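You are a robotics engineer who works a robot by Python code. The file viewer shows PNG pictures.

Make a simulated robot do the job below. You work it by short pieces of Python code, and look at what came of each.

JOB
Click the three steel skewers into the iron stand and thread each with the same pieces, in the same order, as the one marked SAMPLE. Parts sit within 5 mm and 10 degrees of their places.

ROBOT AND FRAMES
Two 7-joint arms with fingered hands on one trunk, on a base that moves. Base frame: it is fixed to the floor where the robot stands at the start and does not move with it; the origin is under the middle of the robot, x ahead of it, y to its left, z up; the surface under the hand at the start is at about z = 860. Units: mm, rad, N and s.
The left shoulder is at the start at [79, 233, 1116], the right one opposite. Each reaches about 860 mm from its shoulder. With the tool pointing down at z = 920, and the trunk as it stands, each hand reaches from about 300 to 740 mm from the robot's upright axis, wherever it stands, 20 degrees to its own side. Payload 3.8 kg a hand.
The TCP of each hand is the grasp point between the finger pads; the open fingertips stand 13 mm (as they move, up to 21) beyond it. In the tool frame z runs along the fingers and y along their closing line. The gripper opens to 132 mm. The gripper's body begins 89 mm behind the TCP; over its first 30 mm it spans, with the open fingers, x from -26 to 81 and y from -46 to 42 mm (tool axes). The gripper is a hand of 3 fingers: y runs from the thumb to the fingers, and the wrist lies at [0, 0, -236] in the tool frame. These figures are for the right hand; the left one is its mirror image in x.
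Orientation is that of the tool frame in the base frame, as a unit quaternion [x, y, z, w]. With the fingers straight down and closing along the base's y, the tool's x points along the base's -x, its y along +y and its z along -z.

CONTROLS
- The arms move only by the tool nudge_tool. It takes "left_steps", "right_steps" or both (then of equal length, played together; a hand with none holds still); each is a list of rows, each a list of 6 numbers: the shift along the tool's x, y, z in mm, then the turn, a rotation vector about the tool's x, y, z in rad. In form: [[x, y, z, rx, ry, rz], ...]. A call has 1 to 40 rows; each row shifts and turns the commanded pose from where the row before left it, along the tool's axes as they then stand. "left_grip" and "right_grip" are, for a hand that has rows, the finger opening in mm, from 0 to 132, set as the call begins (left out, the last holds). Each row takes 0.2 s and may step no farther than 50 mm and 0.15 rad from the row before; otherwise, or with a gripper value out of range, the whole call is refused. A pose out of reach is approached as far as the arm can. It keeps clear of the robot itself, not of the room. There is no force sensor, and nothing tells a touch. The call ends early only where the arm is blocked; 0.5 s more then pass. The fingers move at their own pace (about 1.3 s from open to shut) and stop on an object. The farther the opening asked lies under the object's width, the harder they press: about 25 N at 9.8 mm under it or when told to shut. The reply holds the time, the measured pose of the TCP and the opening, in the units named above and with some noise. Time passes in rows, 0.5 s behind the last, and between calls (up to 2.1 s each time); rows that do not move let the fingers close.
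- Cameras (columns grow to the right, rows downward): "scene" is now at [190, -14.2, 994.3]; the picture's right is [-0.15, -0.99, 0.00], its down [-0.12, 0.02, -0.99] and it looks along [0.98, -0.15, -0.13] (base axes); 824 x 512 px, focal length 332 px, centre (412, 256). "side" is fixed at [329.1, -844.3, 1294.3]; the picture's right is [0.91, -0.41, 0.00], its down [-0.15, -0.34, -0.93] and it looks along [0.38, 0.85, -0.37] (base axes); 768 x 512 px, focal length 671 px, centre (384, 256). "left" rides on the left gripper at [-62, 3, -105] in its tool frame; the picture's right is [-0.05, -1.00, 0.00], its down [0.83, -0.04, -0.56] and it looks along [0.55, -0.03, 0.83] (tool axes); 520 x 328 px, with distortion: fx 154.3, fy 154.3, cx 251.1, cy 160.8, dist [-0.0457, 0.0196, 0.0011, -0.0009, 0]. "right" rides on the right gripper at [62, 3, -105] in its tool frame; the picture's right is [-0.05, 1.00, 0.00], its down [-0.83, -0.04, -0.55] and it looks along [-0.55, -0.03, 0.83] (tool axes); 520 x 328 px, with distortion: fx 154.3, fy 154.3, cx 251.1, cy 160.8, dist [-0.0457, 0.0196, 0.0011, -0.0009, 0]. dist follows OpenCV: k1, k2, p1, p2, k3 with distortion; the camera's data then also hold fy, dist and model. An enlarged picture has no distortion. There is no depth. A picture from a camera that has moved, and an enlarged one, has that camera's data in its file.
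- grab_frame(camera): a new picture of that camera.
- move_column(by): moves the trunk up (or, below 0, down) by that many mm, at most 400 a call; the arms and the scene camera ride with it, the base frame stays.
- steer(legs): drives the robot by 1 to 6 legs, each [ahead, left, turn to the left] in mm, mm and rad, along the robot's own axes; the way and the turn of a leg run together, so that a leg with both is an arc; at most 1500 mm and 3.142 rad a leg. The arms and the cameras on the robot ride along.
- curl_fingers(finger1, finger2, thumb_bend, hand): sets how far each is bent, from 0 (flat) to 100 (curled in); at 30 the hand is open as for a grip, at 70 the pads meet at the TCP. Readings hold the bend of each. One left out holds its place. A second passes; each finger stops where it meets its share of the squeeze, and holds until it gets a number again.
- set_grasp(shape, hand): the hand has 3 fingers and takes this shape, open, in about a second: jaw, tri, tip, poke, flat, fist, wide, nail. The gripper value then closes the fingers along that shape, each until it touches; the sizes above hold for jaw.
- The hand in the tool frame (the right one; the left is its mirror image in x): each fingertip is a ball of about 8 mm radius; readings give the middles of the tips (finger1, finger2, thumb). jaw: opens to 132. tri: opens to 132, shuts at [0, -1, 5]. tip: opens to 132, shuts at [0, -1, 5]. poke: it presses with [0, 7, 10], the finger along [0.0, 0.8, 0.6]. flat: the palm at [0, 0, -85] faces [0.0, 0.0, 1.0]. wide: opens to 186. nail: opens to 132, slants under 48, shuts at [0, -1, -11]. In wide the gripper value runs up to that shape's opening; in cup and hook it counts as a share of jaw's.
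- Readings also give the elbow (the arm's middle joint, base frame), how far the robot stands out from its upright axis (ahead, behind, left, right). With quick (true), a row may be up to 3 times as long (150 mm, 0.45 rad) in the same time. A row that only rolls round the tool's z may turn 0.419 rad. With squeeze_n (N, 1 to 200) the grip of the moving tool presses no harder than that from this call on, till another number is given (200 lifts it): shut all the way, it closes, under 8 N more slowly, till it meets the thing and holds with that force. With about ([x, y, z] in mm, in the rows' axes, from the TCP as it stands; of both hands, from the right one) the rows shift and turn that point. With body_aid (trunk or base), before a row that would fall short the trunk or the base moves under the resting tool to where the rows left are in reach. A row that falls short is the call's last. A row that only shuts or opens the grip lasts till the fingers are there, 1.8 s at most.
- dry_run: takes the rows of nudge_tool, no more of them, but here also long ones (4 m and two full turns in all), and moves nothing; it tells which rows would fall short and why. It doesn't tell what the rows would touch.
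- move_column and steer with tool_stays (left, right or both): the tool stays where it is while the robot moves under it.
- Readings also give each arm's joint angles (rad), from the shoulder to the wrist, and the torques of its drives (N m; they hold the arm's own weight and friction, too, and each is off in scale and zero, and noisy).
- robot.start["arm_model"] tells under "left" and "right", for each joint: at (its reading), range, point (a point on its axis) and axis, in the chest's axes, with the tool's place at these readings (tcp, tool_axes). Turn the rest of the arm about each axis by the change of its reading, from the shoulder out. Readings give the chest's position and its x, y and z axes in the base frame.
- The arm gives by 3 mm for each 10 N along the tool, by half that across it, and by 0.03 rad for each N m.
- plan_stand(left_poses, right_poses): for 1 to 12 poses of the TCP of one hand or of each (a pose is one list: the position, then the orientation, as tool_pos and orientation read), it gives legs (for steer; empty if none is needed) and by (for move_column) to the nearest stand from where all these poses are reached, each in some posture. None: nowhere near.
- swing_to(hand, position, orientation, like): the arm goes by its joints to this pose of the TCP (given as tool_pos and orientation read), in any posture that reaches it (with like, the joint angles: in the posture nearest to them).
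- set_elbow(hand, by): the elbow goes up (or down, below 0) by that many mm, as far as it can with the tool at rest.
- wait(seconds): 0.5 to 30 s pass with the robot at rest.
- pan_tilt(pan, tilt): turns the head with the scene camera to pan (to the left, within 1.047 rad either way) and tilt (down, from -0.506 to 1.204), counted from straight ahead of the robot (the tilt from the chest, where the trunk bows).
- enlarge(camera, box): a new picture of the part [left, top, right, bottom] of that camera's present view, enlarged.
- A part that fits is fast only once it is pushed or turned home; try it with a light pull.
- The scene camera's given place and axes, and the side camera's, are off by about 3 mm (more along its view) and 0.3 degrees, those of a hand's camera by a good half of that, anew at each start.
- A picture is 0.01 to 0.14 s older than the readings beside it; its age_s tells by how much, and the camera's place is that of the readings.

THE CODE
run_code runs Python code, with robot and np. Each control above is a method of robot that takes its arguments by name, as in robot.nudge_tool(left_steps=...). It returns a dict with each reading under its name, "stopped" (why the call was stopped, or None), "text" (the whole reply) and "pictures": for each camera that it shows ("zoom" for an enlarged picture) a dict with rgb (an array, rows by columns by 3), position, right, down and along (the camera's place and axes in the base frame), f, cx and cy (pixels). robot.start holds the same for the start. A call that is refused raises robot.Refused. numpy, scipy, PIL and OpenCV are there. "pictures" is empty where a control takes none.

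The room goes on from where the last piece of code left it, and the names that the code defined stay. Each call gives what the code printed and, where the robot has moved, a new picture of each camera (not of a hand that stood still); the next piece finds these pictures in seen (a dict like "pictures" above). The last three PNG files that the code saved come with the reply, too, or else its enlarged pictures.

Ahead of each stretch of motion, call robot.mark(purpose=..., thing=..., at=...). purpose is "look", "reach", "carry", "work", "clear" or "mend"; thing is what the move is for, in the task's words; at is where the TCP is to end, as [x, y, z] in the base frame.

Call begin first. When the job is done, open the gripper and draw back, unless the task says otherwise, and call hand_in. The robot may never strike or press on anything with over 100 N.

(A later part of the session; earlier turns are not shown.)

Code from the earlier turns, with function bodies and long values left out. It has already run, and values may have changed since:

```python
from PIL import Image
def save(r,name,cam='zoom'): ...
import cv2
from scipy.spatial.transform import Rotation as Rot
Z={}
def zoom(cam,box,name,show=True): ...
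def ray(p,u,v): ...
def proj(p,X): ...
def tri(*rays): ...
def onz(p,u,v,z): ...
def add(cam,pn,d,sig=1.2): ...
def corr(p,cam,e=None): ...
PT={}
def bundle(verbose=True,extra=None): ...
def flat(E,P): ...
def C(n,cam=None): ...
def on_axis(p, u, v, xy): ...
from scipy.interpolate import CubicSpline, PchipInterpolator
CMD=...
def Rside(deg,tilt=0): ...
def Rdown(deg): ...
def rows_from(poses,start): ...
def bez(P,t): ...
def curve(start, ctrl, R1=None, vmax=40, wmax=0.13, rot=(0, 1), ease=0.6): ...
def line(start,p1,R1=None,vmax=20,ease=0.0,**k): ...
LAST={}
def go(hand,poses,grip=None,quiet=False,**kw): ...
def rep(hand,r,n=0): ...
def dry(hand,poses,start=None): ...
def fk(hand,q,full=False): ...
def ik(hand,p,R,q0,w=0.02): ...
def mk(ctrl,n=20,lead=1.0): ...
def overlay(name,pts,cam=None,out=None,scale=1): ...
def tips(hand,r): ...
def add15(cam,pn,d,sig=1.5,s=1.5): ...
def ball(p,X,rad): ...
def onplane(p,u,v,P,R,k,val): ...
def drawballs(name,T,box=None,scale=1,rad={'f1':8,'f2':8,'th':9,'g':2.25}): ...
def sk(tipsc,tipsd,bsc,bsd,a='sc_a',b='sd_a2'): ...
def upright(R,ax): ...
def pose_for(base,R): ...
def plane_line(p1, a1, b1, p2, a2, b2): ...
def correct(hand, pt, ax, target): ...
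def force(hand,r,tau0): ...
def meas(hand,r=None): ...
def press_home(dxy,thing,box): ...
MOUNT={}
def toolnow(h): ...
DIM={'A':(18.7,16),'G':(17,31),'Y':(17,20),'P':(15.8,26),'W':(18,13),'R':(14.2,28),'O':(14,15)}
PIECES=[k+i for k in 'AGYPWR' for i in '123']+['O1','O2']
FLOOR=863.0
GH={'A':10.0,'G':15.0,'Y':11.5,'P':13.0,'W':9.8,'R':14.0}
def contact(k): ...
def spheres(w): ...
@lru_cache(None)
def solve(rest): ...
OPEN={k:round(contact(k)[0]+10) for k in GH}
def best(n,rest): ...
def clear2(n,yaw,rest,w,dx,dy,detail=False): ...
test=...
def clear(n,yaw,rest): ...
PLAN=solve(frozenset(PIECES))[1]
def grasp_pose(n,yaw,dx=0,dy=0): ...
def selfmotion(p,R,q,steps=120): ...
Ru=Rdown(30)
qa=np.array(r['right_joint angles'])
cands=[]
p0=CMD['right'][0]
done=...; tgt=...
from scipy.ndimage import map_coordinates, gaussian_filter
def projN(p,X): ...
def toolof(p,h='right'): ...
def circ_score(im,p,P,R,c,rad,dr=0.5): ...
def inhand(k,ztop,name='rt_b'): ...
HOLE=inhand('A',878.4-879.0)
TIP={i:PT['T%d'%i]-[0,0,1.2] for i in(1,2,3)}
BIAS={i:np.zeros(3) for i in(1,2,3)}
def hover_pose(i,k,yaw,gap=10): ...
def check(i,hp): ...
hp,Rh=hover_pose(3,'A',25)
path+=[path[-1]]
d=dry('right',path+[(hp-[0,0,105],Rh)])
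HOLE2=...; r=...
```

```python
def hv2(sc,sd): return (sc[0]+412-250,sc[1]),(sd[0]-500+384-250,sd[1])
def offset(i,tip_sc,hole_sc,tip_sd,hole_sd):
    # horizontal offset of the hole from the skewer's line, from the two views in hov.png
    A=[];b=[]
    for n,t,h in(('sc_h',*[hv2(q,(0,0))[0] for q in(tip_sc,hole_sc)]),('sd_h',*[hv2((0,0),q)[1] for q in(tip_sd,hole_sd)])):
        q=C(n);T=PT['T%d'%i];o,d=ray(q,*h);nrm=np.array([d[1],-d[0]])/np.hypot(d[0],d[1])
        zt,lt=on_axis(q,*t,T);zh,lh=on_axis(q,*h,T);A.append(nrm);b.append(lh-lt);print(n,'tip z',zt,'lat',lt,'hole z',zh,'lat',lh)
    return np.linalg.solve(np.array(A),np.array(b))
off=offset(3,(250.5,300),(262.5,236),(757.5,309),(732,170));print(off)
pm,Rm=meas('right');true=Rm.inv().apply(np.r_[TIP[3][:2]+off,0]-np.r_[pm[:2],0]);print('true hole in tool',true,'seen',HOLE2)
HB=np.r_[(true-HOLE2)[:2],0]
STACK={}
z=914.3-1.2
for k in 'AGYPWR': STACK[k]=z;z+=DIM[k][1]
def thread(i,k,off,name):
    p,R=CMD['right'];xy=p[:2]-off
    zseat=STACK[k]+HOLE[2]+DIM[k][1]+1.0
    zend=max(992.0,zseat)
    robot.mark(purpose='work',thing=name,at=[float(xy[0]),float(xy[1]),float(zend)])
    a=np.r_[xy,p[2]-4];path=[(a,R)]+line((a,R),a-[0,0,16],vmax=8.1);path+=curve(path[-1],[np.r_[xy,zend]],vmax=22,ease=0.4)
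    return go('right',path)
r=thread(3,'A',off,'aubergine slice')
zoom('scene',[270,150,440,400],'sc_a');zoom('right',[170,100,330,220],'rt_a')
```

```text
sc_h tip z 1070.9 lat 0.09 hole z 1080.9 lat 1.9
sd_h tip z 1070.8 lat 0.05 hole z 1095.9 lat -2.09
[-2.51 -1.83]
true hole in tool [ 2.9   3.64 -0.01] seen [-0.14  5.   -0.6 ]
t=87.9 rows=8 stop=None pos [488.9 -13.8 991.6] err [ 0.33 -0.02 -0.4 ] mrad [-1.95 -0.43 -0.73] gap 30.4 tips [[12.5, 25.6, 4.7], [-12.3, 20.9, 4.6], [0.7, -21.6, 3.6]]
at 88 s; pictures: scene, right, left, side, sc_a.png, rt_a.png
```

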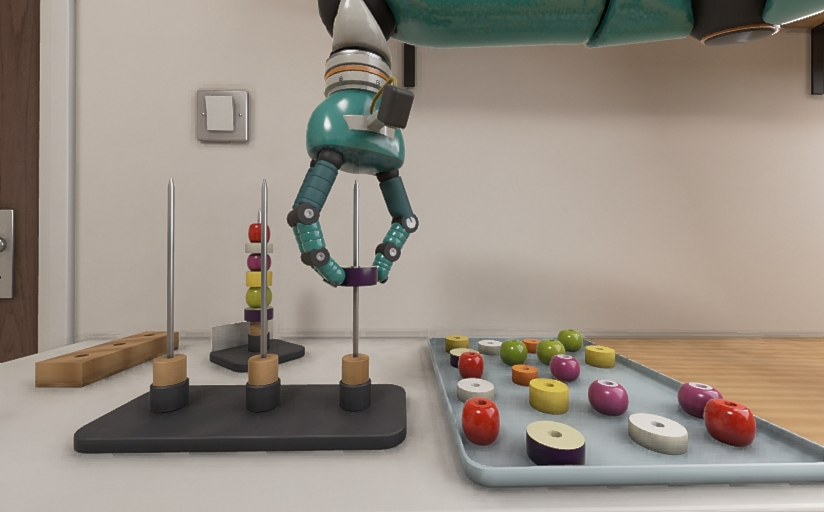

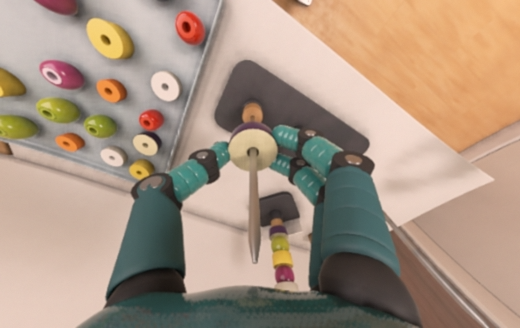

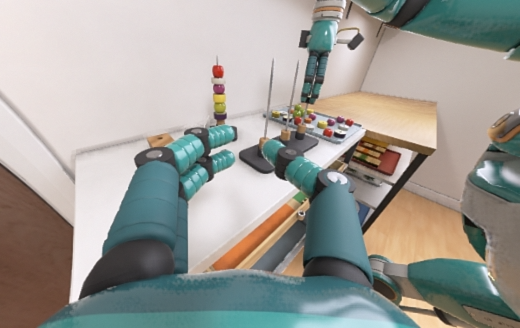

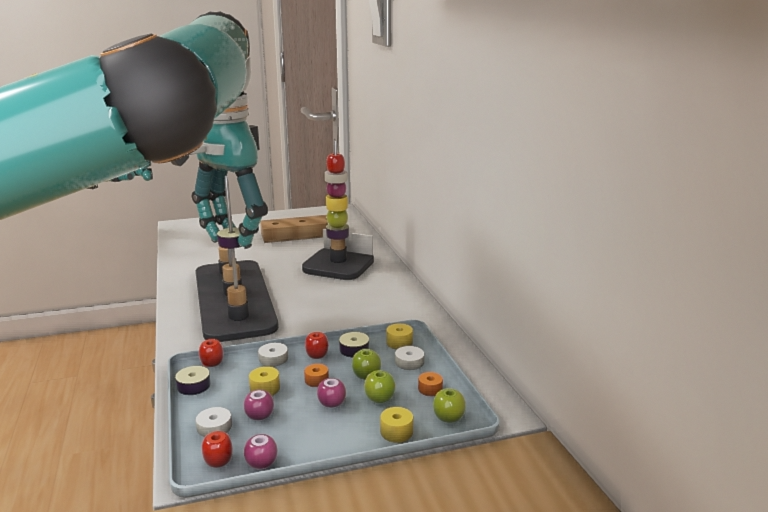

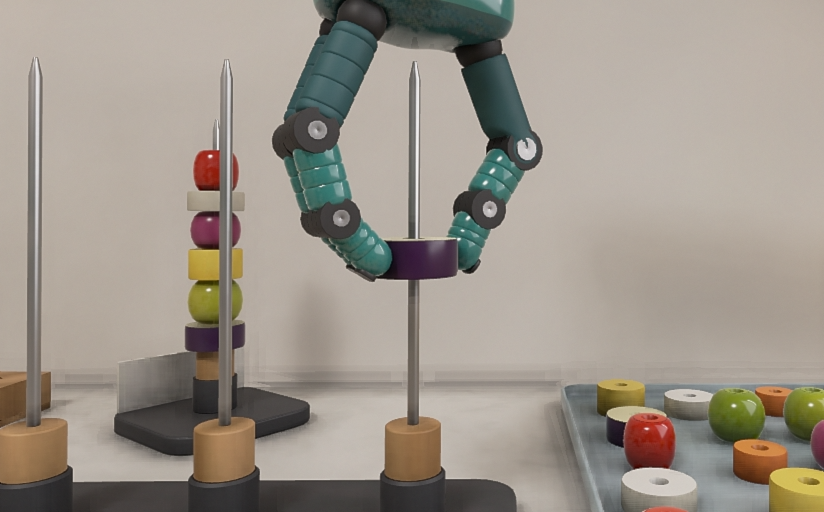

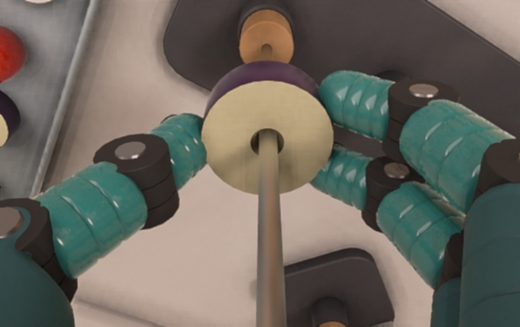

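```python
NAME={'A':'aubergine slice','G':'green piece','Y':'yellow piece','P':'purple piece','W':'white slice','R':'red piece'}
REST=[n for n in PIECES if n!='A3'];HEIGHT={1:913.1,2:913.1,3:913.1}
def spline(start,vias,R1,rot,speed,wmax=0.135):
    p0,R0=start;P=np.array([p0]+list(vias),float);d=np.r_[0,np.cumsum(np.linalg.norm(np.diff(P,axis=0),axis=1))]
    T=np.linspace(0,d[-1],400);X=PchipInterpolator(d,P)(T);L=np.r_[0,np.cumsum(np.linalg.norm(np.diff(X,axis=0),axis=1))]
    La,Lb=np.interp(d[rot[0]],T,L),np.interp(d[rot[1]],T,L);rv=(R0.inv()*R1).as_rotvec();fr=np.clip((L-La)/(Lb-La),0,1)
    v=np.minimum.reduce([np.full_like(L,speed[1]),speed[0]+0.35*L,speed[2]+0.35*(L[-1]-L)])
    dt=np.maximum(np.diff(L)/v[1:],np.diff(fr)*np.linalg.norm(rv)/wmax);tt=np.r_[0,np.cumsum(dt)];n=int(np.ceil(tt[-1]))
    ts=np.arange(1,n+1)/n*tt[-1]
    return [(np.array([np.interp(t,tt,X[:,k]) for k in range(3)]),R0*Rot.from_rotvec(rv*np.interp(t,tt,fr))) for t in ts]
BODY=np.array([[0,y,z,27] for y in(-18,18) for z in(-112,-140)]+[[62,3,-105,24],[40,0,-110,10],[-35,0,-115,13]],float)
def room(start,poses,w,held=None,skip=()):
    S=np.vstack([spheres(w),BODY]+([[[HOLE[0],HOLE[1],HOLE[2]+DIM[held][1]/2,min(DIM[held][0],DIM[held][1]/2+3)]]] if held else []));worst=(99,None)
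    P=[start]+poses
    for (a,Ra),(b,Rb) in zip(P,P[1:]):
        for s in(.33,.66,1):
            X=a+(b-a)*s+(Ra*Rot.from_rotvec((Ra.inv()*Rb).as_rotvec()*s)).apply(S[:,:3])
            obs=[('rod%d'%i,TIP[i][:2],2.3,TIP[i][2]) for i in TIP]+[('stack%d'%i,TIP[i][:2],18,HEIGHT[i]) for i in TIP]+[('sample',PT['samp'][:2],19,1072)]+[(m,PT[m][:2],DIM[m[0]][0]-(2 if m[0] in'GPR' else 0),FLOOR+DIM[m[0]][1]-(2 if m[0] in'GPR' else 0)) for m in REST]
            for nm,c,rad,top in obs:
                if nm in skip: continue
                dd=(np.hypot(np.maximum(np.linalg.norm(X[:,:2]-c,axis=1)-rad,0),np.maximum(X[:,2]-top,0))-S[:,3]).min()
                if dd<worst[0]: worst=(round(float(dd),1),nm,(a+(b-a)*s).round().tolist())
    return worst
def run(path,w,grip=None,held=None,skip=(),minc=1.0,**kw):
    c=room(CMD['right'],path,w,held,skip);t=dry('right',path)['text'].split('\n')[0];print('room',c,'|',t[:160])
    assert c[0]>=minc and 'every row' in t
    r=go('right',path,grip=grip,**kw);assert not r['stopped'];return r
def release(i,k,w):
    robot.mark(purpose='clear',thing=NAME[k],at=[float(v) for v in np.r_[CMD['right'][0][:2],1100]])
    r=go('right',[CMD['right']],grip=w);HEIGHT[i]=STACK[k]+DIM[k][1];return r
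def fetch_path(n,yaw,dx=0,dy=0,zend=None):
    gp,R=grasp_pose(n,yaw,dx,dy);gp[2]-=0.7;p=CMD['right'][0]
    yc=-100;xc=0.75*p[0]+0.25*gp[0] if p[1]<0 else 0.6*484+0.4*gp[0]
    v=[np.r_[p[:2],1085],np.r_[p[:2]+[0,-18],1104],np.array([xc,yc if gp[1]<-160 else -85,1098 if p[1]>0 else 1090]),np.r_[gp[:2]+0.1*(np.array([xc,yc])-gp[:2]),985],np.r_[gp[:2],930]]
    v.append(gp if zend is None else np.r_[gp[:2],zend])
    return spline(CMD['right'],v,R,(1,5),(22,46,7)),gp,R
def grasp(n):
    global HOLE
    k=n[0];r=go('right',[CMD['right']],grip=0,squeeze_n=9);REST.remove(n)
    HOLE=inhand(k,r['right_tool_pos'][2]-(FLOOR+DIM[k][1]))+HB
    print('expected gap',round(contact(k)[0]-3.5,1));return r
def carry(i,k,yaw=25):
    global HOLE
    p=CMD['right'][0];hp,Rh=hover_pose(i,k,yaw,gap=11)
    robot.mark(purpose='carry',thing=NAME[k],at=[float(v) for v in hp])
    yc=-100 if p[1]<-160 else -88;xc=0.75*hp[0]+0.25*p[0] if i==3 else 0.6*484+0.4*p[0]
    v=[np.r_[p[:2],925],np.r_[p[:2]+0.1*(np.array([xc,yc])-p[:2]),990],np.array([xc,yc,hp[2]+(2 if i==3 else 6)]),hp+[0,-25,5],hp]
    path=spline(CMD['right'],v,Rh,(1,4),(14,46,9));path+=[path[-1]]
    r=run(path,LAST['r']['right_finger_gap'],held=k,minc=-1 if 0 else 0.5)
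    H2=inhand(k,HOLE[2])+HB;Image.fromarray(Z['rt_b_o']).save('inh.png');check(i,hp)
    pm,Rm=meas('right');print('predicted offset',(pm+Rm.apply(H2))[:2]-TIP[i][:2]-BIAS[i][:2],r['right_joint angles'])
def step(i,kprev,n,yaw,i2=None,**kw):
    w=OPEN[n[0]];release(i,kprev,max(w,OPEN[kprev]-3))
    path,gp,R=fetch_path(n,yaw,**kw)
    robot.mark(purpose='reach',thing=NAME[n[0]],at=[float(v) for v in gp])
    run(path,w,grip=w if abs(w-max(w,OPEN[kprev]-3))>=3 else None,skip=(n,'stack%d'%i))
    grasp(n);carry(i2 or i,n[0])
step(3,'A','G1',40)
```

```text
t=89.2 rows=1 stop=None pos [488.9 -13.8 991.9] err [ 0.33 -0.02 -0.1 ] mrad [-1.95 -0.43 -0.73] gap 42.6 tips [[11.8, 29.2, 4.8], [-11.9, 28.1, 4.6], [-0.1, -29.8, 4.4]]
room (7.4, 'O1', [591.0, -211.0, 882.0]) | every row is in reach
t=92.4 rows=14 stop=None pos [ 591.3 -210.6  881.8] err [ 0.13  0.66 -0.5 ] mrad [-0.68  1.88 -0.25] gap 43.0 tips [[11.8, 29.2, 4.8], [-12.0, 29.5, 5.1], [-0.1, -29.8, 4.4]]
t=93.7 rows=1 stop=None pos [ 591.4 -210.5  882.2] err [ 0.23  0.76 -0.1 ] mrad [-0.68  1.88 -0.25] gap 28.8 tips [[12.2, 22.1, 5.3], [-12.1, 20.6, 4.7], [-0.9, -21.7, 4.4]]
hole in tool -1.12 4.02 -11.8 score 8.4
expected gap 27.4
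room (9.5, 'rod3', [487.0, -13.0, 1100.0]) | every row is in reach
t=96.5 rows=13 stop=None pos [ 486.8  -14.3 1100.4] err [-0.31 -1.3   0.73] mrad [ 0.43 -1.95  1.22] gap 26.2 tips [[11.2, 21.6, 5.2], [-11.8, 19.0, 5.1], [0.2, -21.0, 4.2]]
hole in tool -0.84 4.16 -11.8 score 7.7
predicted offset [-0.65 -1.3 ] [2.375, 0.752, -1.306, 1.4, 1.991, -1.791, -0.778]
at 97 s; pictures: scene, right, left, side, inh.png, hov.png
```

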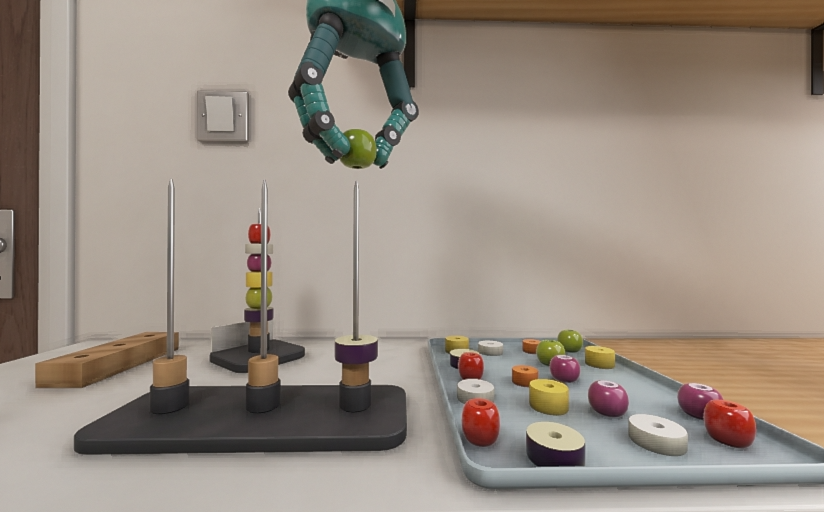

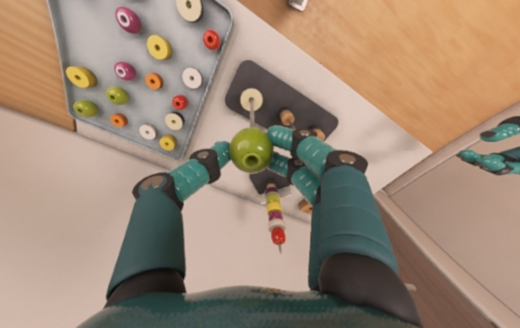

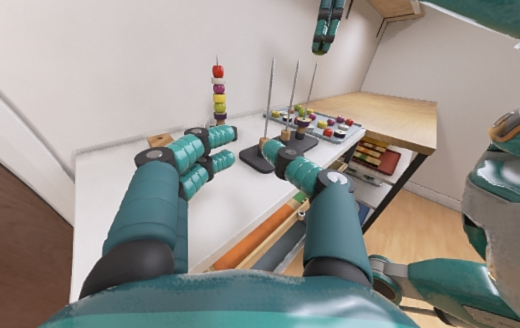

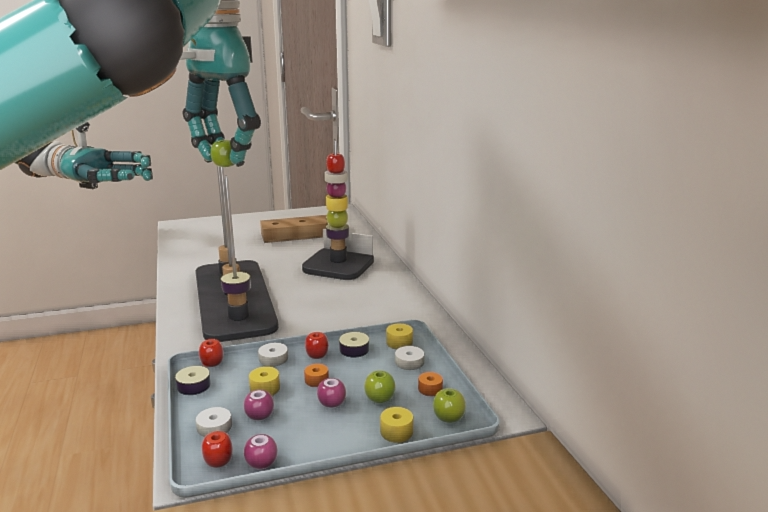

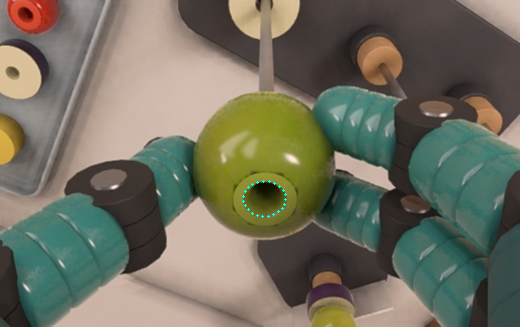

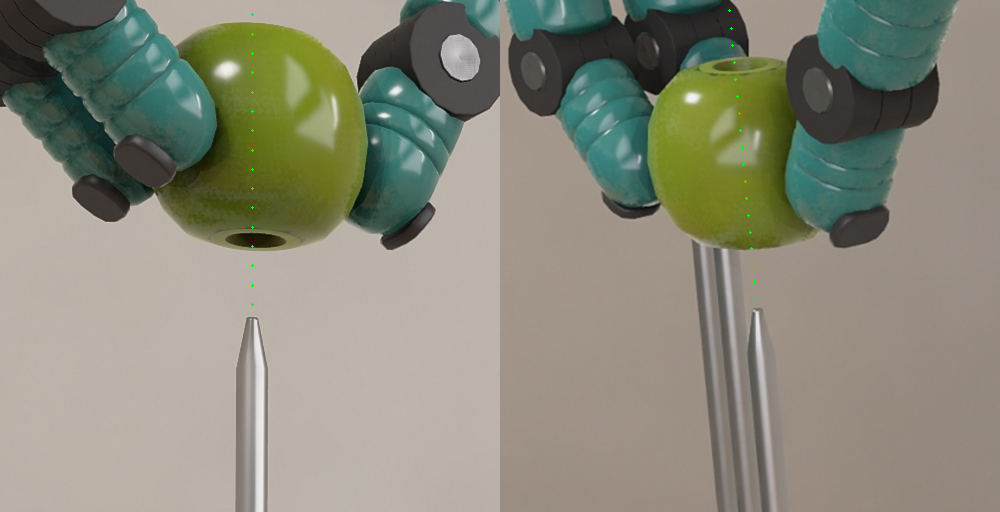

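```python
off=offset(3,(252,317),(255,240),(757.5,309),(740,65));print(off)
r=thread(3,'G',off*0.7,NAME['G'])
zoom('right',[170,100,330,220],'rt_a')
step(3,'G','Y1',30)
```

```text
sc_h tip z 1070.7 lat -0.0 hole z 1082.7 lat 0.42
sd_h tip z 1070.8 lat 0.05 hole z 1114.2 lat 0.93
[ 0.82 -0.41]
t=98.5 rows=8 stop=None pos [486.6 -12.7 992.1] err [0.06 0.01 0.1 ] mrad [ 0.43 -1.95  1.22] gap 26.0 tips [[11.2, 21.6, 5.2], [-11.8, 20.0, 4.1], [0.2, -21.0, 4.2]]
t=99.8 rows=1 stop=None pos [486.9 -13.8 992.9] err [ 0.36 -1.09  0.9 ] mrad [ 0.43 -1.95  1.22] gap 40.3 tips [[11.7, 28.3, 5.3], [-11.7, 28.2, 4.5], [-0.7, -30.3, 4.0]]
room (15.2, 'P1', [474.0, -190.0, 881.0]) | every row is in reach
t=103.0 rows=14 stop=None pos [ 473.  -190.   879.3] err [-0.84  0.07  0.5 ] mrad [-2.45  1.41 -3.55] gap 40.2 tips [[11.7, 28.3, 5.3], [-11.7, 28.2, 4.5], [-0.7, -30.3, 4.0]]
t=104.4 rows=1 stop=None pos [ 473.  -190.1  879.4] err [-0.84 -0.03  0.6 ] mrad [-2.45  1.41 -3.55] gap 26.4 tips [[12.6, 20.6, 4.7], [-12.0, 21.3, 5.2], [0.7, -20.8, 3.5]]
hole in tool -2.94 3.88 -3.6 score 17.5
expected gap 27.4
room (8.0, 'rod3', [485.0, -14.0, 1097.0]) | every row is in reach
t=107.2 rows=13 stop=None pos [ 485.5  -14.  1097.2] err [ 0.1  -0.36  0.33] mrad [-1.95 -0.43 -0.73] gap 26.2 tips [[12.6, 20.6, 4.7], [-12.0, 21.3, 5.2], [0.7, -20.8, 3.5]]
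hole in tool -3.08 3.88 -3.6 score 16.6
predicted offset [ 0.23 -0.29] [2.361, 0.754, -1.311, 1.415, 1.99, -1.78, -0.766]
at 107 s; pictures: scene, right, left, side, rt_a.png, inh.png, hov.png
```

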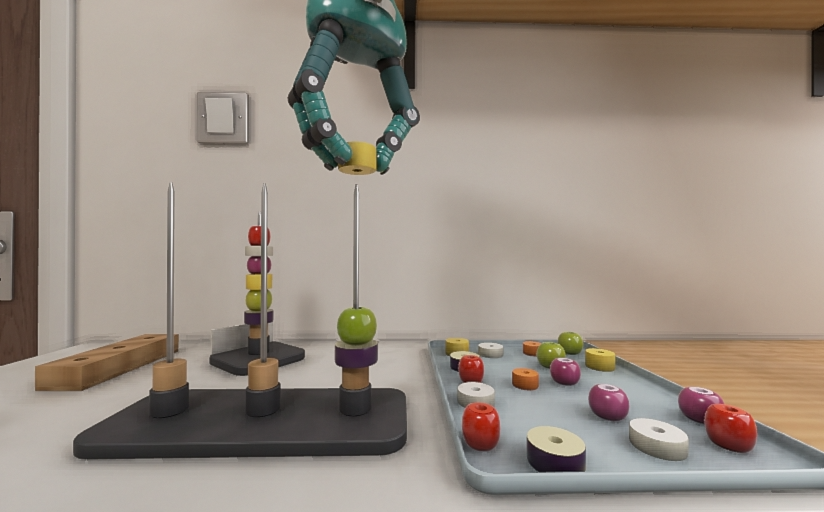

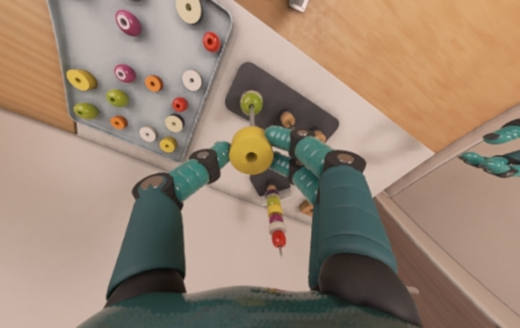

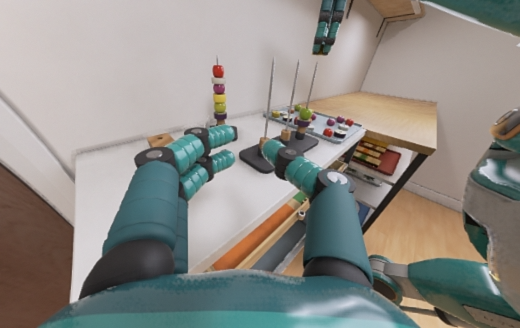

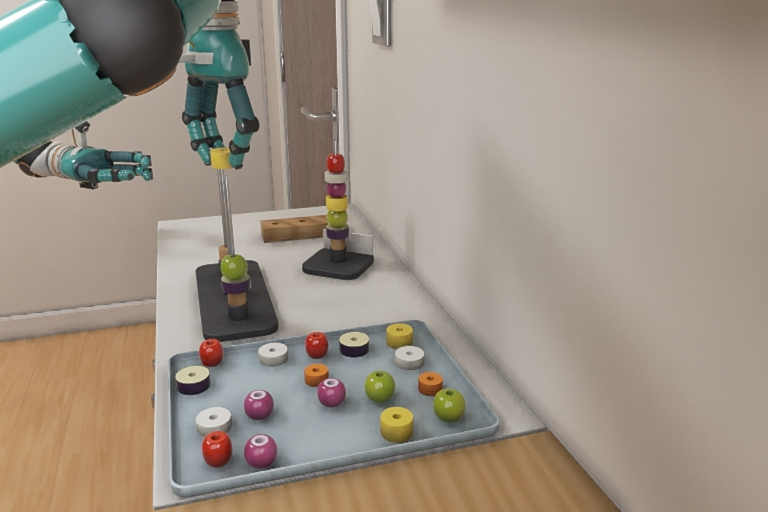

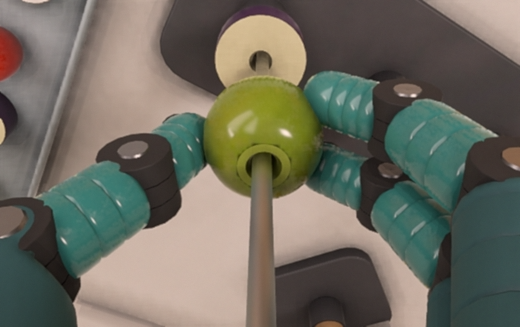

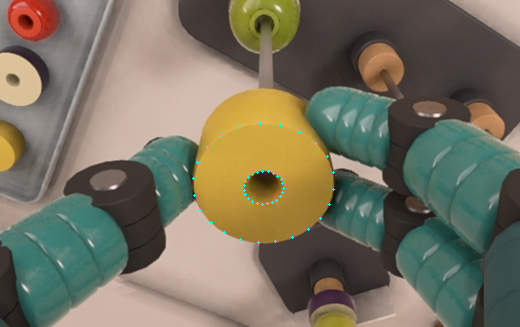

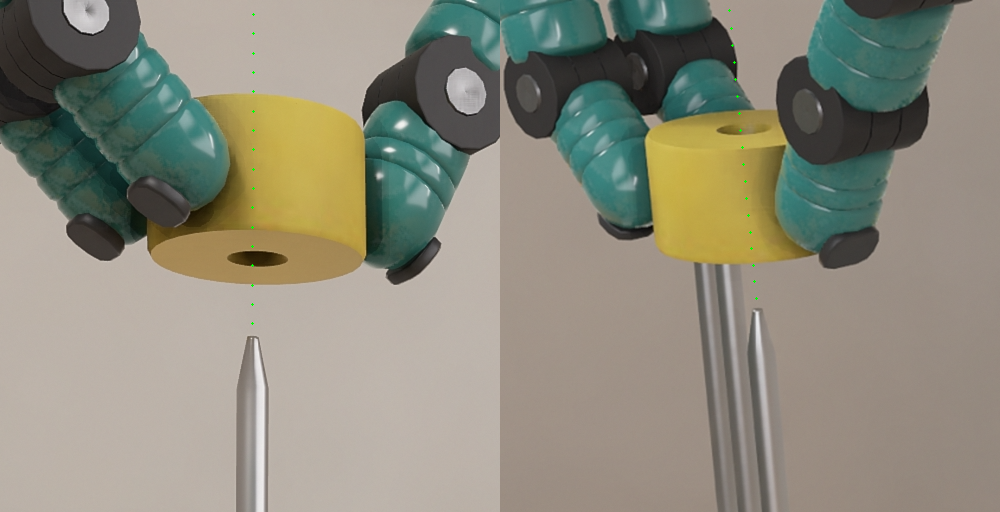

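```python
off=offset(3,(253,336),(257.5,258),(757.5,309),(741,130));print(off)
r=thread(3,'Y',off*0.7,NAME['Y'])
step(3,'Y','P1',20)
```

```text
sc_h tip z 1070.8 lat 0.07 hole z 1082.9 lat 0.72
sd_h tip z 1070.8 lat 0.05 hole z 1102.8 lat 0.07
[-0.1  -0.65]
t=109.1 rows=8 stop=None pos [486.6 -14.  992.4] err [ 1.13 -0.82  0.4 ] mrad [-3.91 -0.87  1.22] gap 26.4 tips [[12.6, 20.6, 4.7], [-12.0, 21.3, 5.2], [0.7, -20.8, 3.5]]
t=110.4 rows=1 stop=None pos [487.  -13.2 993.1] err [ 1.53 -0.02  1.1 ] mrad [-1.95 -0.43  1.22] gap 37.2 tips [[11.7, 26.2, 4.9], [-11.9, 25.8, 5.4], [0.1, -28.4, 3.9]]
room (9.6, 'W2', [456.0, -237.0, 880.0]) | every row is in reach
t=113.5 rows=14 stop=None pos [ 455.9 -236.9  880.6] err [ 0.1  -0.19  0.3 ] mrad [ 0.69 -3.94  2.59] gap 37.8 tips [[11.7, 26.2, 4.9], [-12.1, 26.1, 5.1], [0.1, -28.4, 3.9]]
t=114.6 rows=1 stop=None pos [ 456.  -237.   880.9] err [ 0.2  -0.29  0.6 ] mrad [ 0.69 -3.94  2.59] gap 24.6 tips [[12.1, 20.7, 5.0], [-12.7, 18.7, 5.5], [-0.3, -21.7, 4.2]]
hole in tool -1.4 4.16 -8.1 score 9.2
expected gap 24.9
room (8.2, 'rod3', [487.0, -13.0, 1098.0]) | every row is in reach
t=117.6 rows=13 stop=None pos [ 486.3  -13.  1099.9] err [-0.61  0.24  1.53] mrad [ 0.    0.   -3.11] gap 23.2 tips [[11.9, 20.2, 5.3], [-12.7, 18.7, 5.5], [-0.1, -20.4, 3.2]]
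hole in tool -1.54 4.16 -8.1 score 8.5
predicted offset [-0.48  0.31] [2.372, 0.747, -1.304, 1.4, 1.988, -1.791, -0.766]
at 118 s; pictures: scene, left, side, inh.png, hov.png
```

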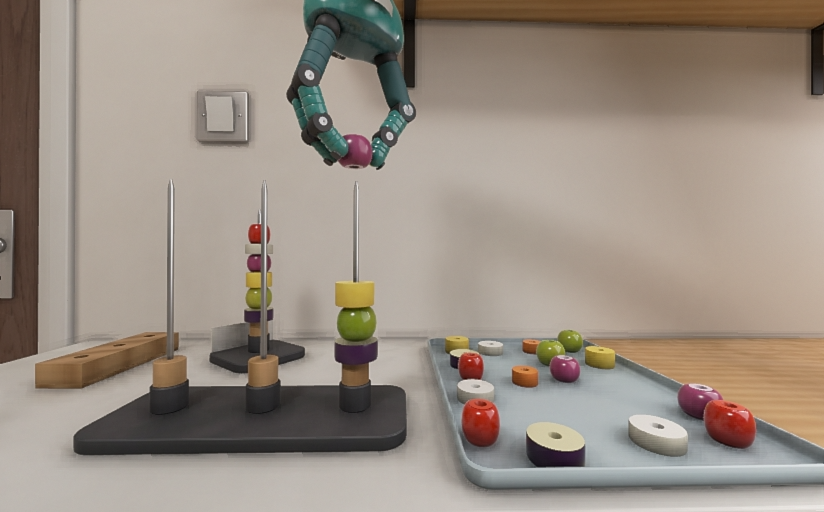

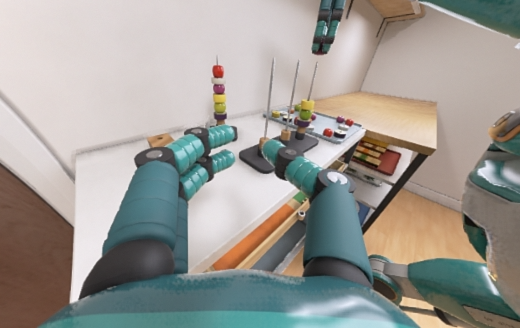

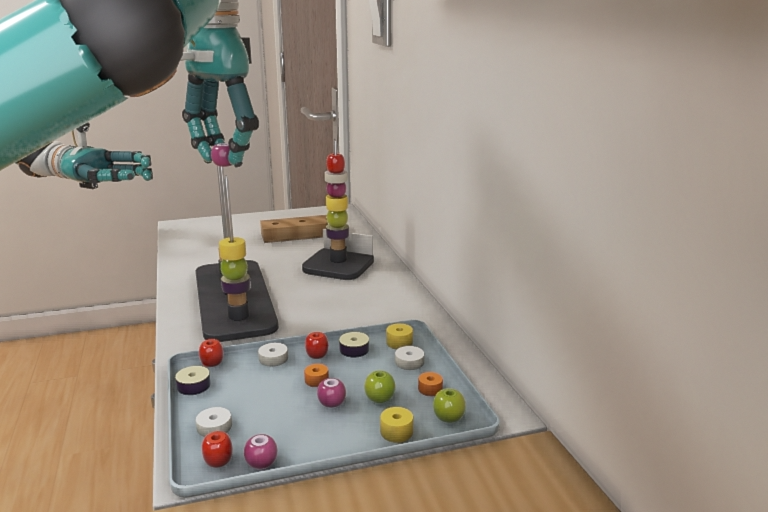

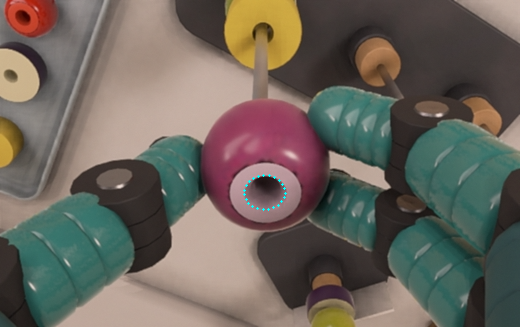

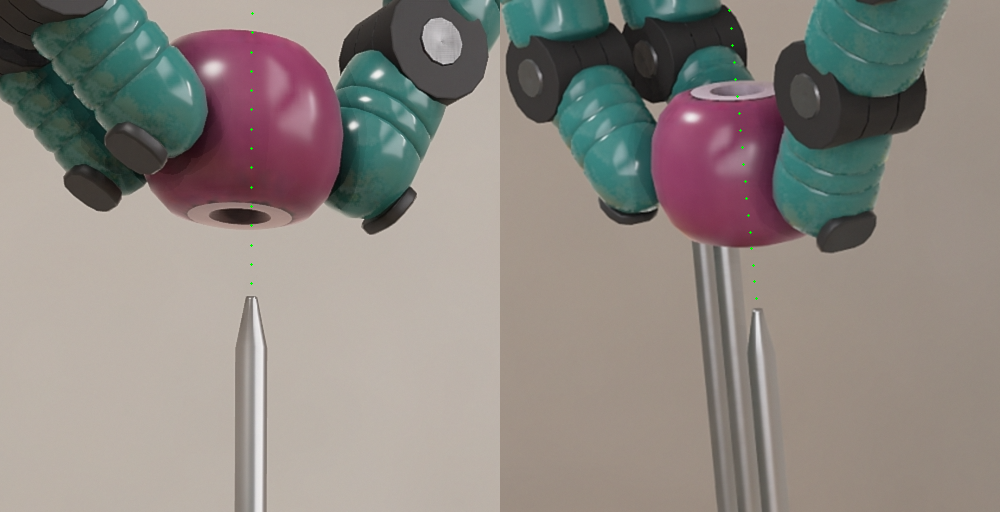

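```python
GH['W']=10.2
off=offset(3,(251,296),(240,215),(757.5,309),(736,90));print(off)
r=thread(3,'P',off*0.75,NAME['P'])
zoom('scene',[300,200,420,330],'sc_a')
step(3,'P','W2',-42.5)
```

```text
sc_h tip z 1070.8 lat -0.04 hole z 1083.3 lat -1.76
sd_h tip z 1070.8 lat 0.05 hole z 1109.9 lat -0.14
[0.13 1.72]
t=119.7 rows=8 stop=None pos [ 486.6  -13.8 1000.2] err [-0.22  0.73  1.2 ] mrad [-1.95 -0.43  3.17] gap 23.2 tips [[11.9, 20.2, 5.3], [-12.7, 18.7, 5.5], [-0.1, -20.4, 3.2]]
t=120.8 rows=1 stop=None pos [ 486.5  -13.6 1000.2] err [-0.32  0.93  1.2 ] mrad [-1.95 -0.43  3.17] gap 42.2 tips [[12.4, 28.7, 4.9], [-11.7, 29.1, 4.6], [0.1, -29.8, 3.5]]
room (11.7, 'R3', [406.0, -238.0, 878.0]) | every row is in reach
t=124.4 rows=16 stop=None pos [ 406.1 -236.9  878.3] err [0.52 0.71 0.8 ] mrad [2.17 5.59 5.26] gap 42.4 tips [[12.3, 30.0, 5.5], [-11.7, 29.1, 4.6], [0.1, -29.8, 3.5]]
t=125.5 rows=1 stop=None pos [ 406.1 -237.   878.4] err [0.52 0.61 0.9 ] mrad [3.31 3.   5.26] gap 30.0 tips [[12.5, 21.8, 4.9], [-12.2, 22.5, 5.0], [0.0, -21.5, 4.4]]
hole in tool -3.64 4.02 2.4 score 20.0
expected gap 29.6
room (8.0, 'rod3', [485.0, -14.0, 1096.0]) | every row is in reach
t=128.7 rows=15 stop=None pos [ 486.1  -11.8 1095.7] err [ 1.27  2.26 -0.17] mrad [1.52 2.39 1.22] gap 28.9 tips [[12.5, 21.8, 4.9], [-12.2, 22.5, 5.0], [0.0, -21.5, 4.4]]
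hole in tool -3.78 4.58 2.4 score 13.9
predicted offset [1.16 2.83] [2.358, 0.75, -1.304, 1.415, 1.988, -1.78, -0.768]
at 129 s; pictures: scene, right, side, sc_a.png, inh.png, hov.png
```

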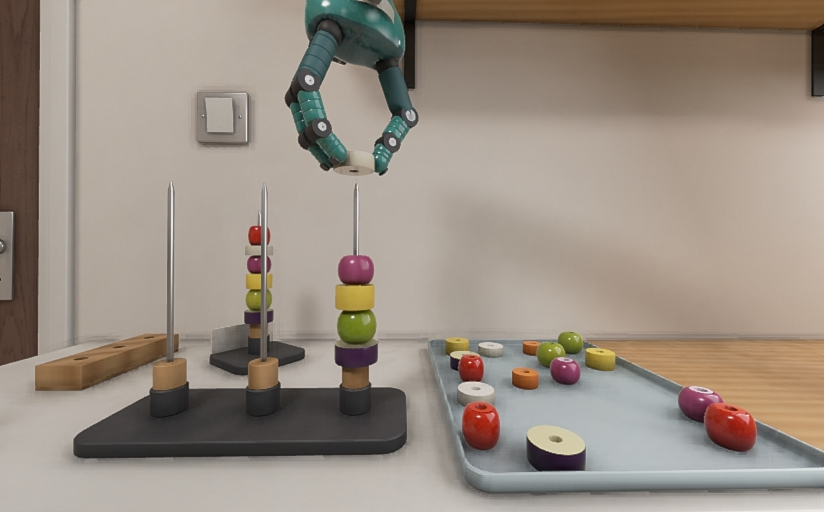

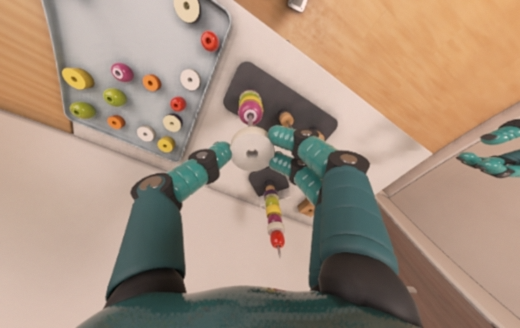

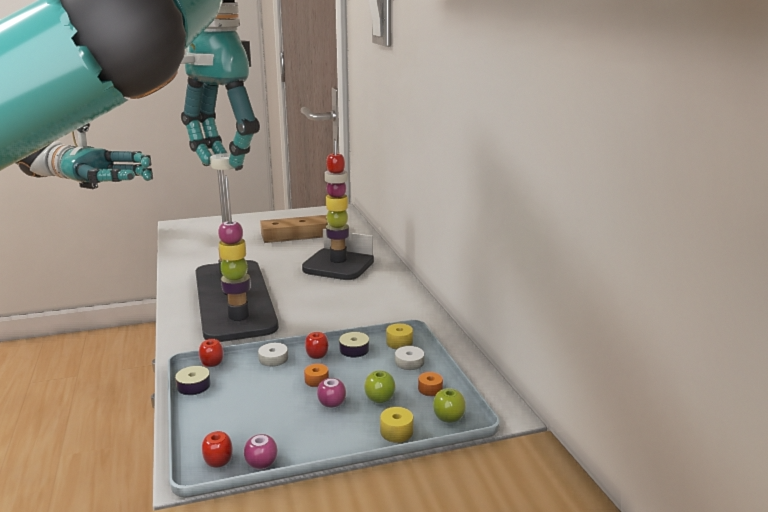

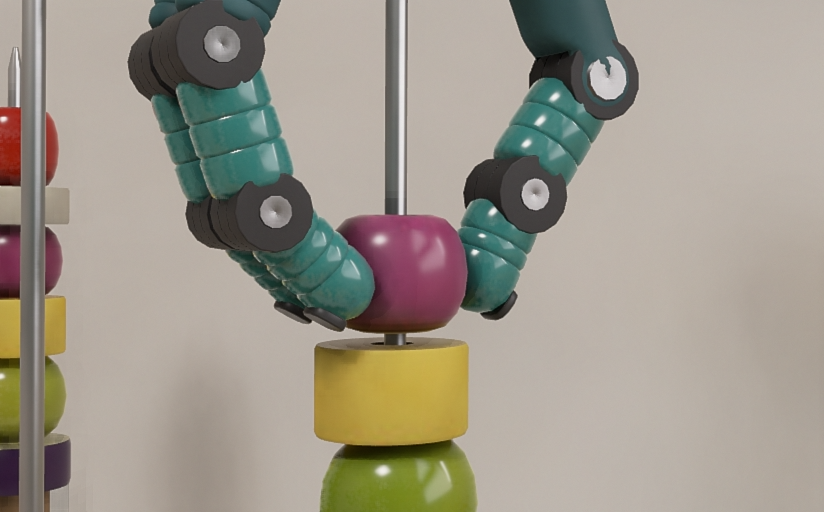

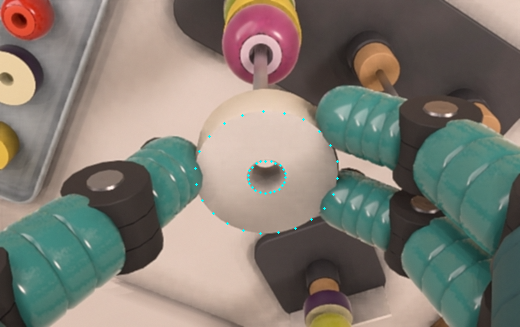

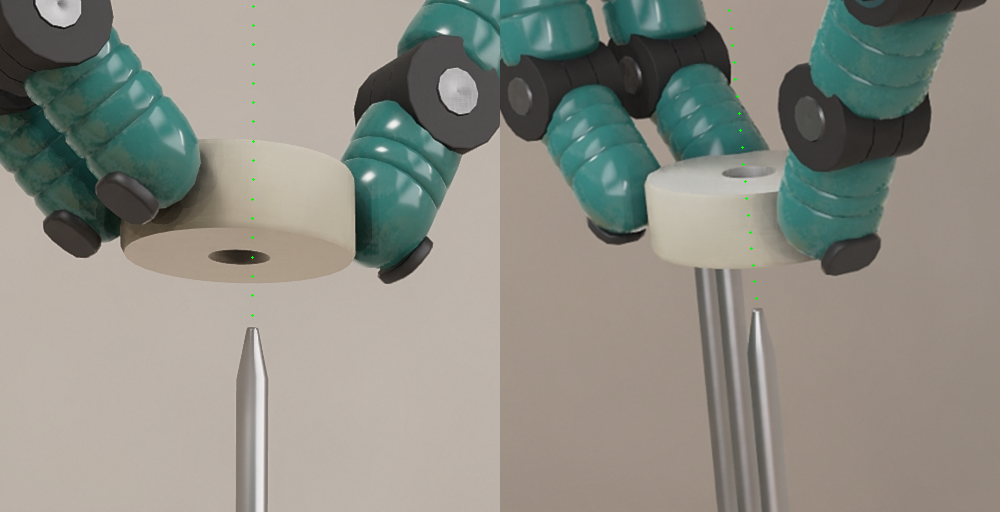

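```python
off=offset(3,(252.5,327),(239,257),(757.5,309),(748,172));print(off)
r=thread(3,'W',off*0.6,NAME['W'])
step(3,'W','R2',-7.5)
```

```text
sc_h tip z 1070.9 lat -0.01 hole z 1081.6 lat -2.11
sd_h tip z 1070.8 lat 0.05 hole z 1095.4 lat 0.6
[0.95 2.12]
t=130.3 rows=6 stop=None pos [ 484.5  -13.9 1022.7] err [0.25 1.43 0.2 ] mrad [1.52 2.39 1.22] gap 28.3 tips [[12.5, 21.8, 4.9], [-12.3, 22.0, 4.8], [0.0, -21.5, 4.4]]
t=131.4 rows=1 stop=None pos [ 484.5  -13.7 1023. ] err [0.25 1.63 0.5 ] mrad [3.47 2.82 1.22] gap 38.6 tips [[11.7, 26.2, 5.4], [-12.4, 27.0, 5.1], [0.4, -29.3, 4.4]]
room (8.0, 'O1', [552.0, -142.0, 884.0]) | every row is in reach
t=134.2 rows=12 stop=None pos [ 549.9 -142.9  884.1] err [-1.86 -0.47  0.3 ] mrad [ 0.26  3.99 -3.17] gap 34.8 tips [[12.2, 25.2, 4.6], [-12.0, 25.3, 5.5], [0.0, -26.0, 3.2]]
t=135.3 rows=1 stop=None pos [ 550.  -143.   884.6] err [-1.76 -0.57  0.8 ] mrad [ 0.26  3.99 -3.17] gap 19.8 tips [[12.5, 18.4, 5.7], [-11.5, 19.4, 6.5], [0.0, -19.1, 4.7]]
hole in tool -3.64 4.16 -6.4 score 7.6
expected gap 21.4
room (10.8, 'rod3', [485.0, -14.0, 1102.0]) | every row is in reach
t=138.1 rows=12 stop=None pos [ 485.5  -13.4 1101. ] err [ 0.62  0.79 -1.07] mrad [-1.95 -0.43 -5.07] gap 19.3 tips [[12.5, 18.4, 5.7], [-11.6, 18.6, 5.2], [0.0, -19.1, 4.7]]
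hole in tool -3.92 4.3 -6.4 score 7.5
predicted offset [0.82 1.05] [2.379, 0.75, -1.311, 1.4, 1.998, -1.789, -0.771]
at 138 s; pictures: scene, right, side, inh.png, hov.png
```

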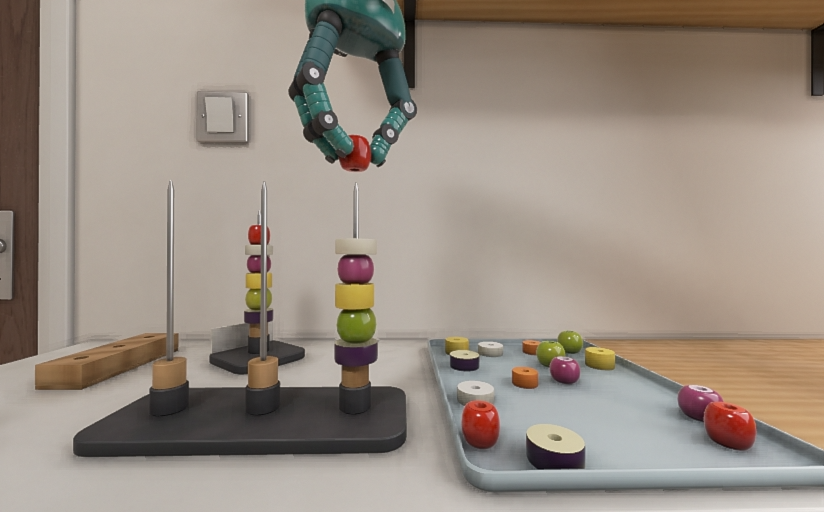

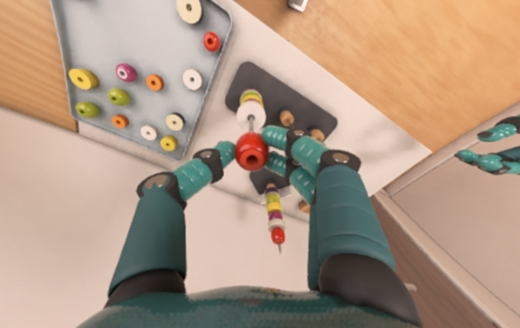

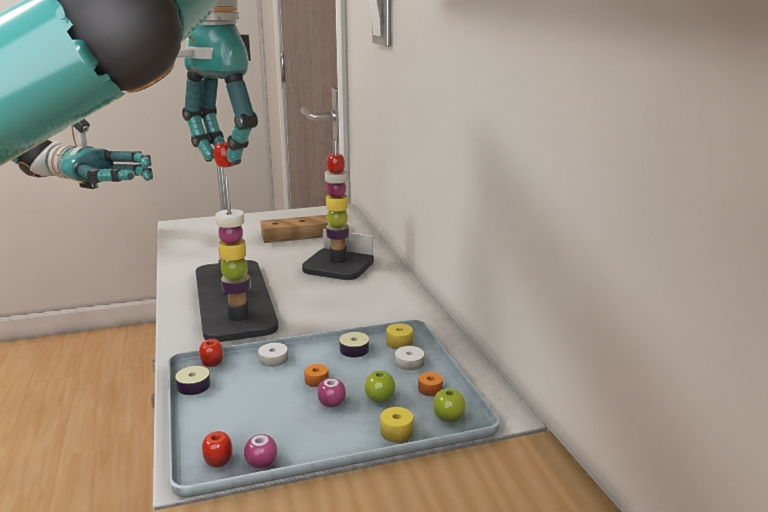

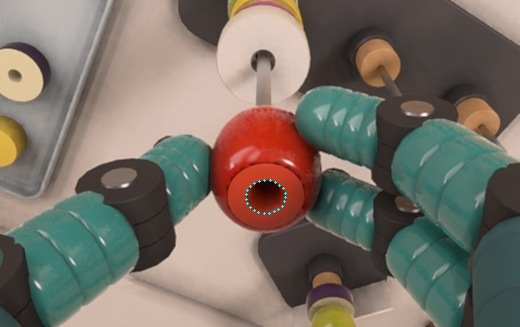

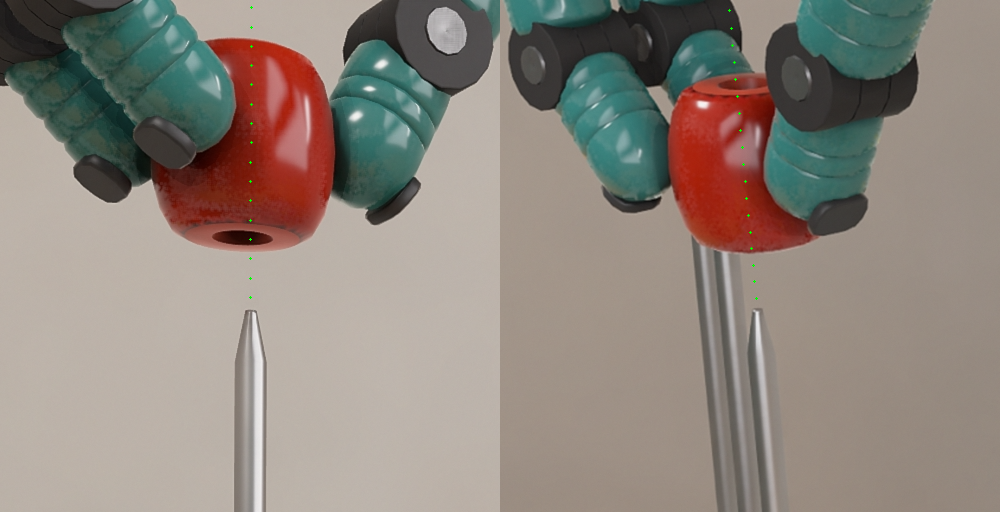

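```python
off=offset(3,(250.5,310),(242,237),(757.5,309),(745,86));print(off)
r=thread(3,'R',off*0.7,NAME['R'])
rest=list(REST)
for n,y,c in PLAN[6:]:
    print(n,y,[(int(a),round(float(clear(n,a,rest)))) for a in range(-90,125,10) if clear(n,a,rest)>2.5]);rest.remove(n)
path,gp,R=fetch_path('A2',110);print(dry('right',path)['text'][:200])
```

```text
sc_h tip z 1070.7 lat -0.01 hole z 1082.0 lat -1.34
sd_h tip z 1070.8 lat 0.05 hole z 1110.5 lat 1.44
[1.67 1.36]
t=139.6 rows=5 stop=None pos [ 483.6  -15.3 1041.4] err [-0.12 -0.16 -0.3 ] mrad [-3.9  -0.87 -5.07] gap 19.3 tips [[12.5, 18.4, 5.7], [-11.6, 18.6, 5.2], [0.0, -19.1, 4.7]]
A2 110.0 [(60, 3), (110, 6), (120, 8)]
G2 17.5 [(-80, 4), (-70, 6), (-60, 8), (-50, 11), (-40, 14), (-30, 9), (-20, 6), (-10, 5), (0, 6), (10, 9), (20, 9), (30, 4), (120, 4)]
Y2 60.0 [(50, 6), (60, 10), (70, 5)]
P3 -75.0 [(-70, 3)]
W1 80.0 [(-90, 7), (70, 4), (80, 9), (90, 11), (100, 12), (110, 7)]
R1 92.5 [(90, 3)]
A1 -17.5 [(-20, 6), (-10, 4)]
G3 40.0 [(-90, 5), (-80, 4), (-70, 3), (-60, 4), (-50, 6), (-40, 4), (-30, 3), (10, 3), (20, 3), (30, 5), (40, 9), (50, 6), (60, 4), (100, 3), (110, 5), (120, 7)]
Y3 50.0 [(-90, 3), (-60, 3), (40, 3), (50, 5), (60, 3), (110, 4)]
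P2 62.5 [(-90, 24), (-80, 19), (-70, 14), (-60, 9), (-50, 5), (50, 3), (60, 8), (70, 13), (80, 18), (90, 22), (100, 27), (110, 26), (120, 21)]
W3 30.0 [(-90, 3), (-80, 3), (-70, 3), (-60, 4), (-50, 6), (-40, 8), (-30, 12), (-20, 9), (-10, 7), (0, 7), (10, 8), (20, 12), (30, 14), (40, 10), (50, 7), (60, 4), (70, 3), (100, 3), (110, 6), (120, 8)]
R3 32.5 [(-90, 6), (-80, 7), (-70, 8), (-60, 11), (-50, 11), (-40, 8), (-30, 6), (-20, 5), (-10, 4), (0, 4), (10, 5), (20, 7), (30, 9), (40, 9), (50, 8), (60, 8), (70, 8), (80, 9), (90, 9), (100, 8), (110, 8), (120, 8)]
every row is in reach
right fingertips at the last pose, as now bent (base frame): [[588.0, -164.0, 872.0], [578.0, -142.0, 872.0], [618.0, -140.0, 873.0]]
at 140 s; pictures: scene, right, left, side
```

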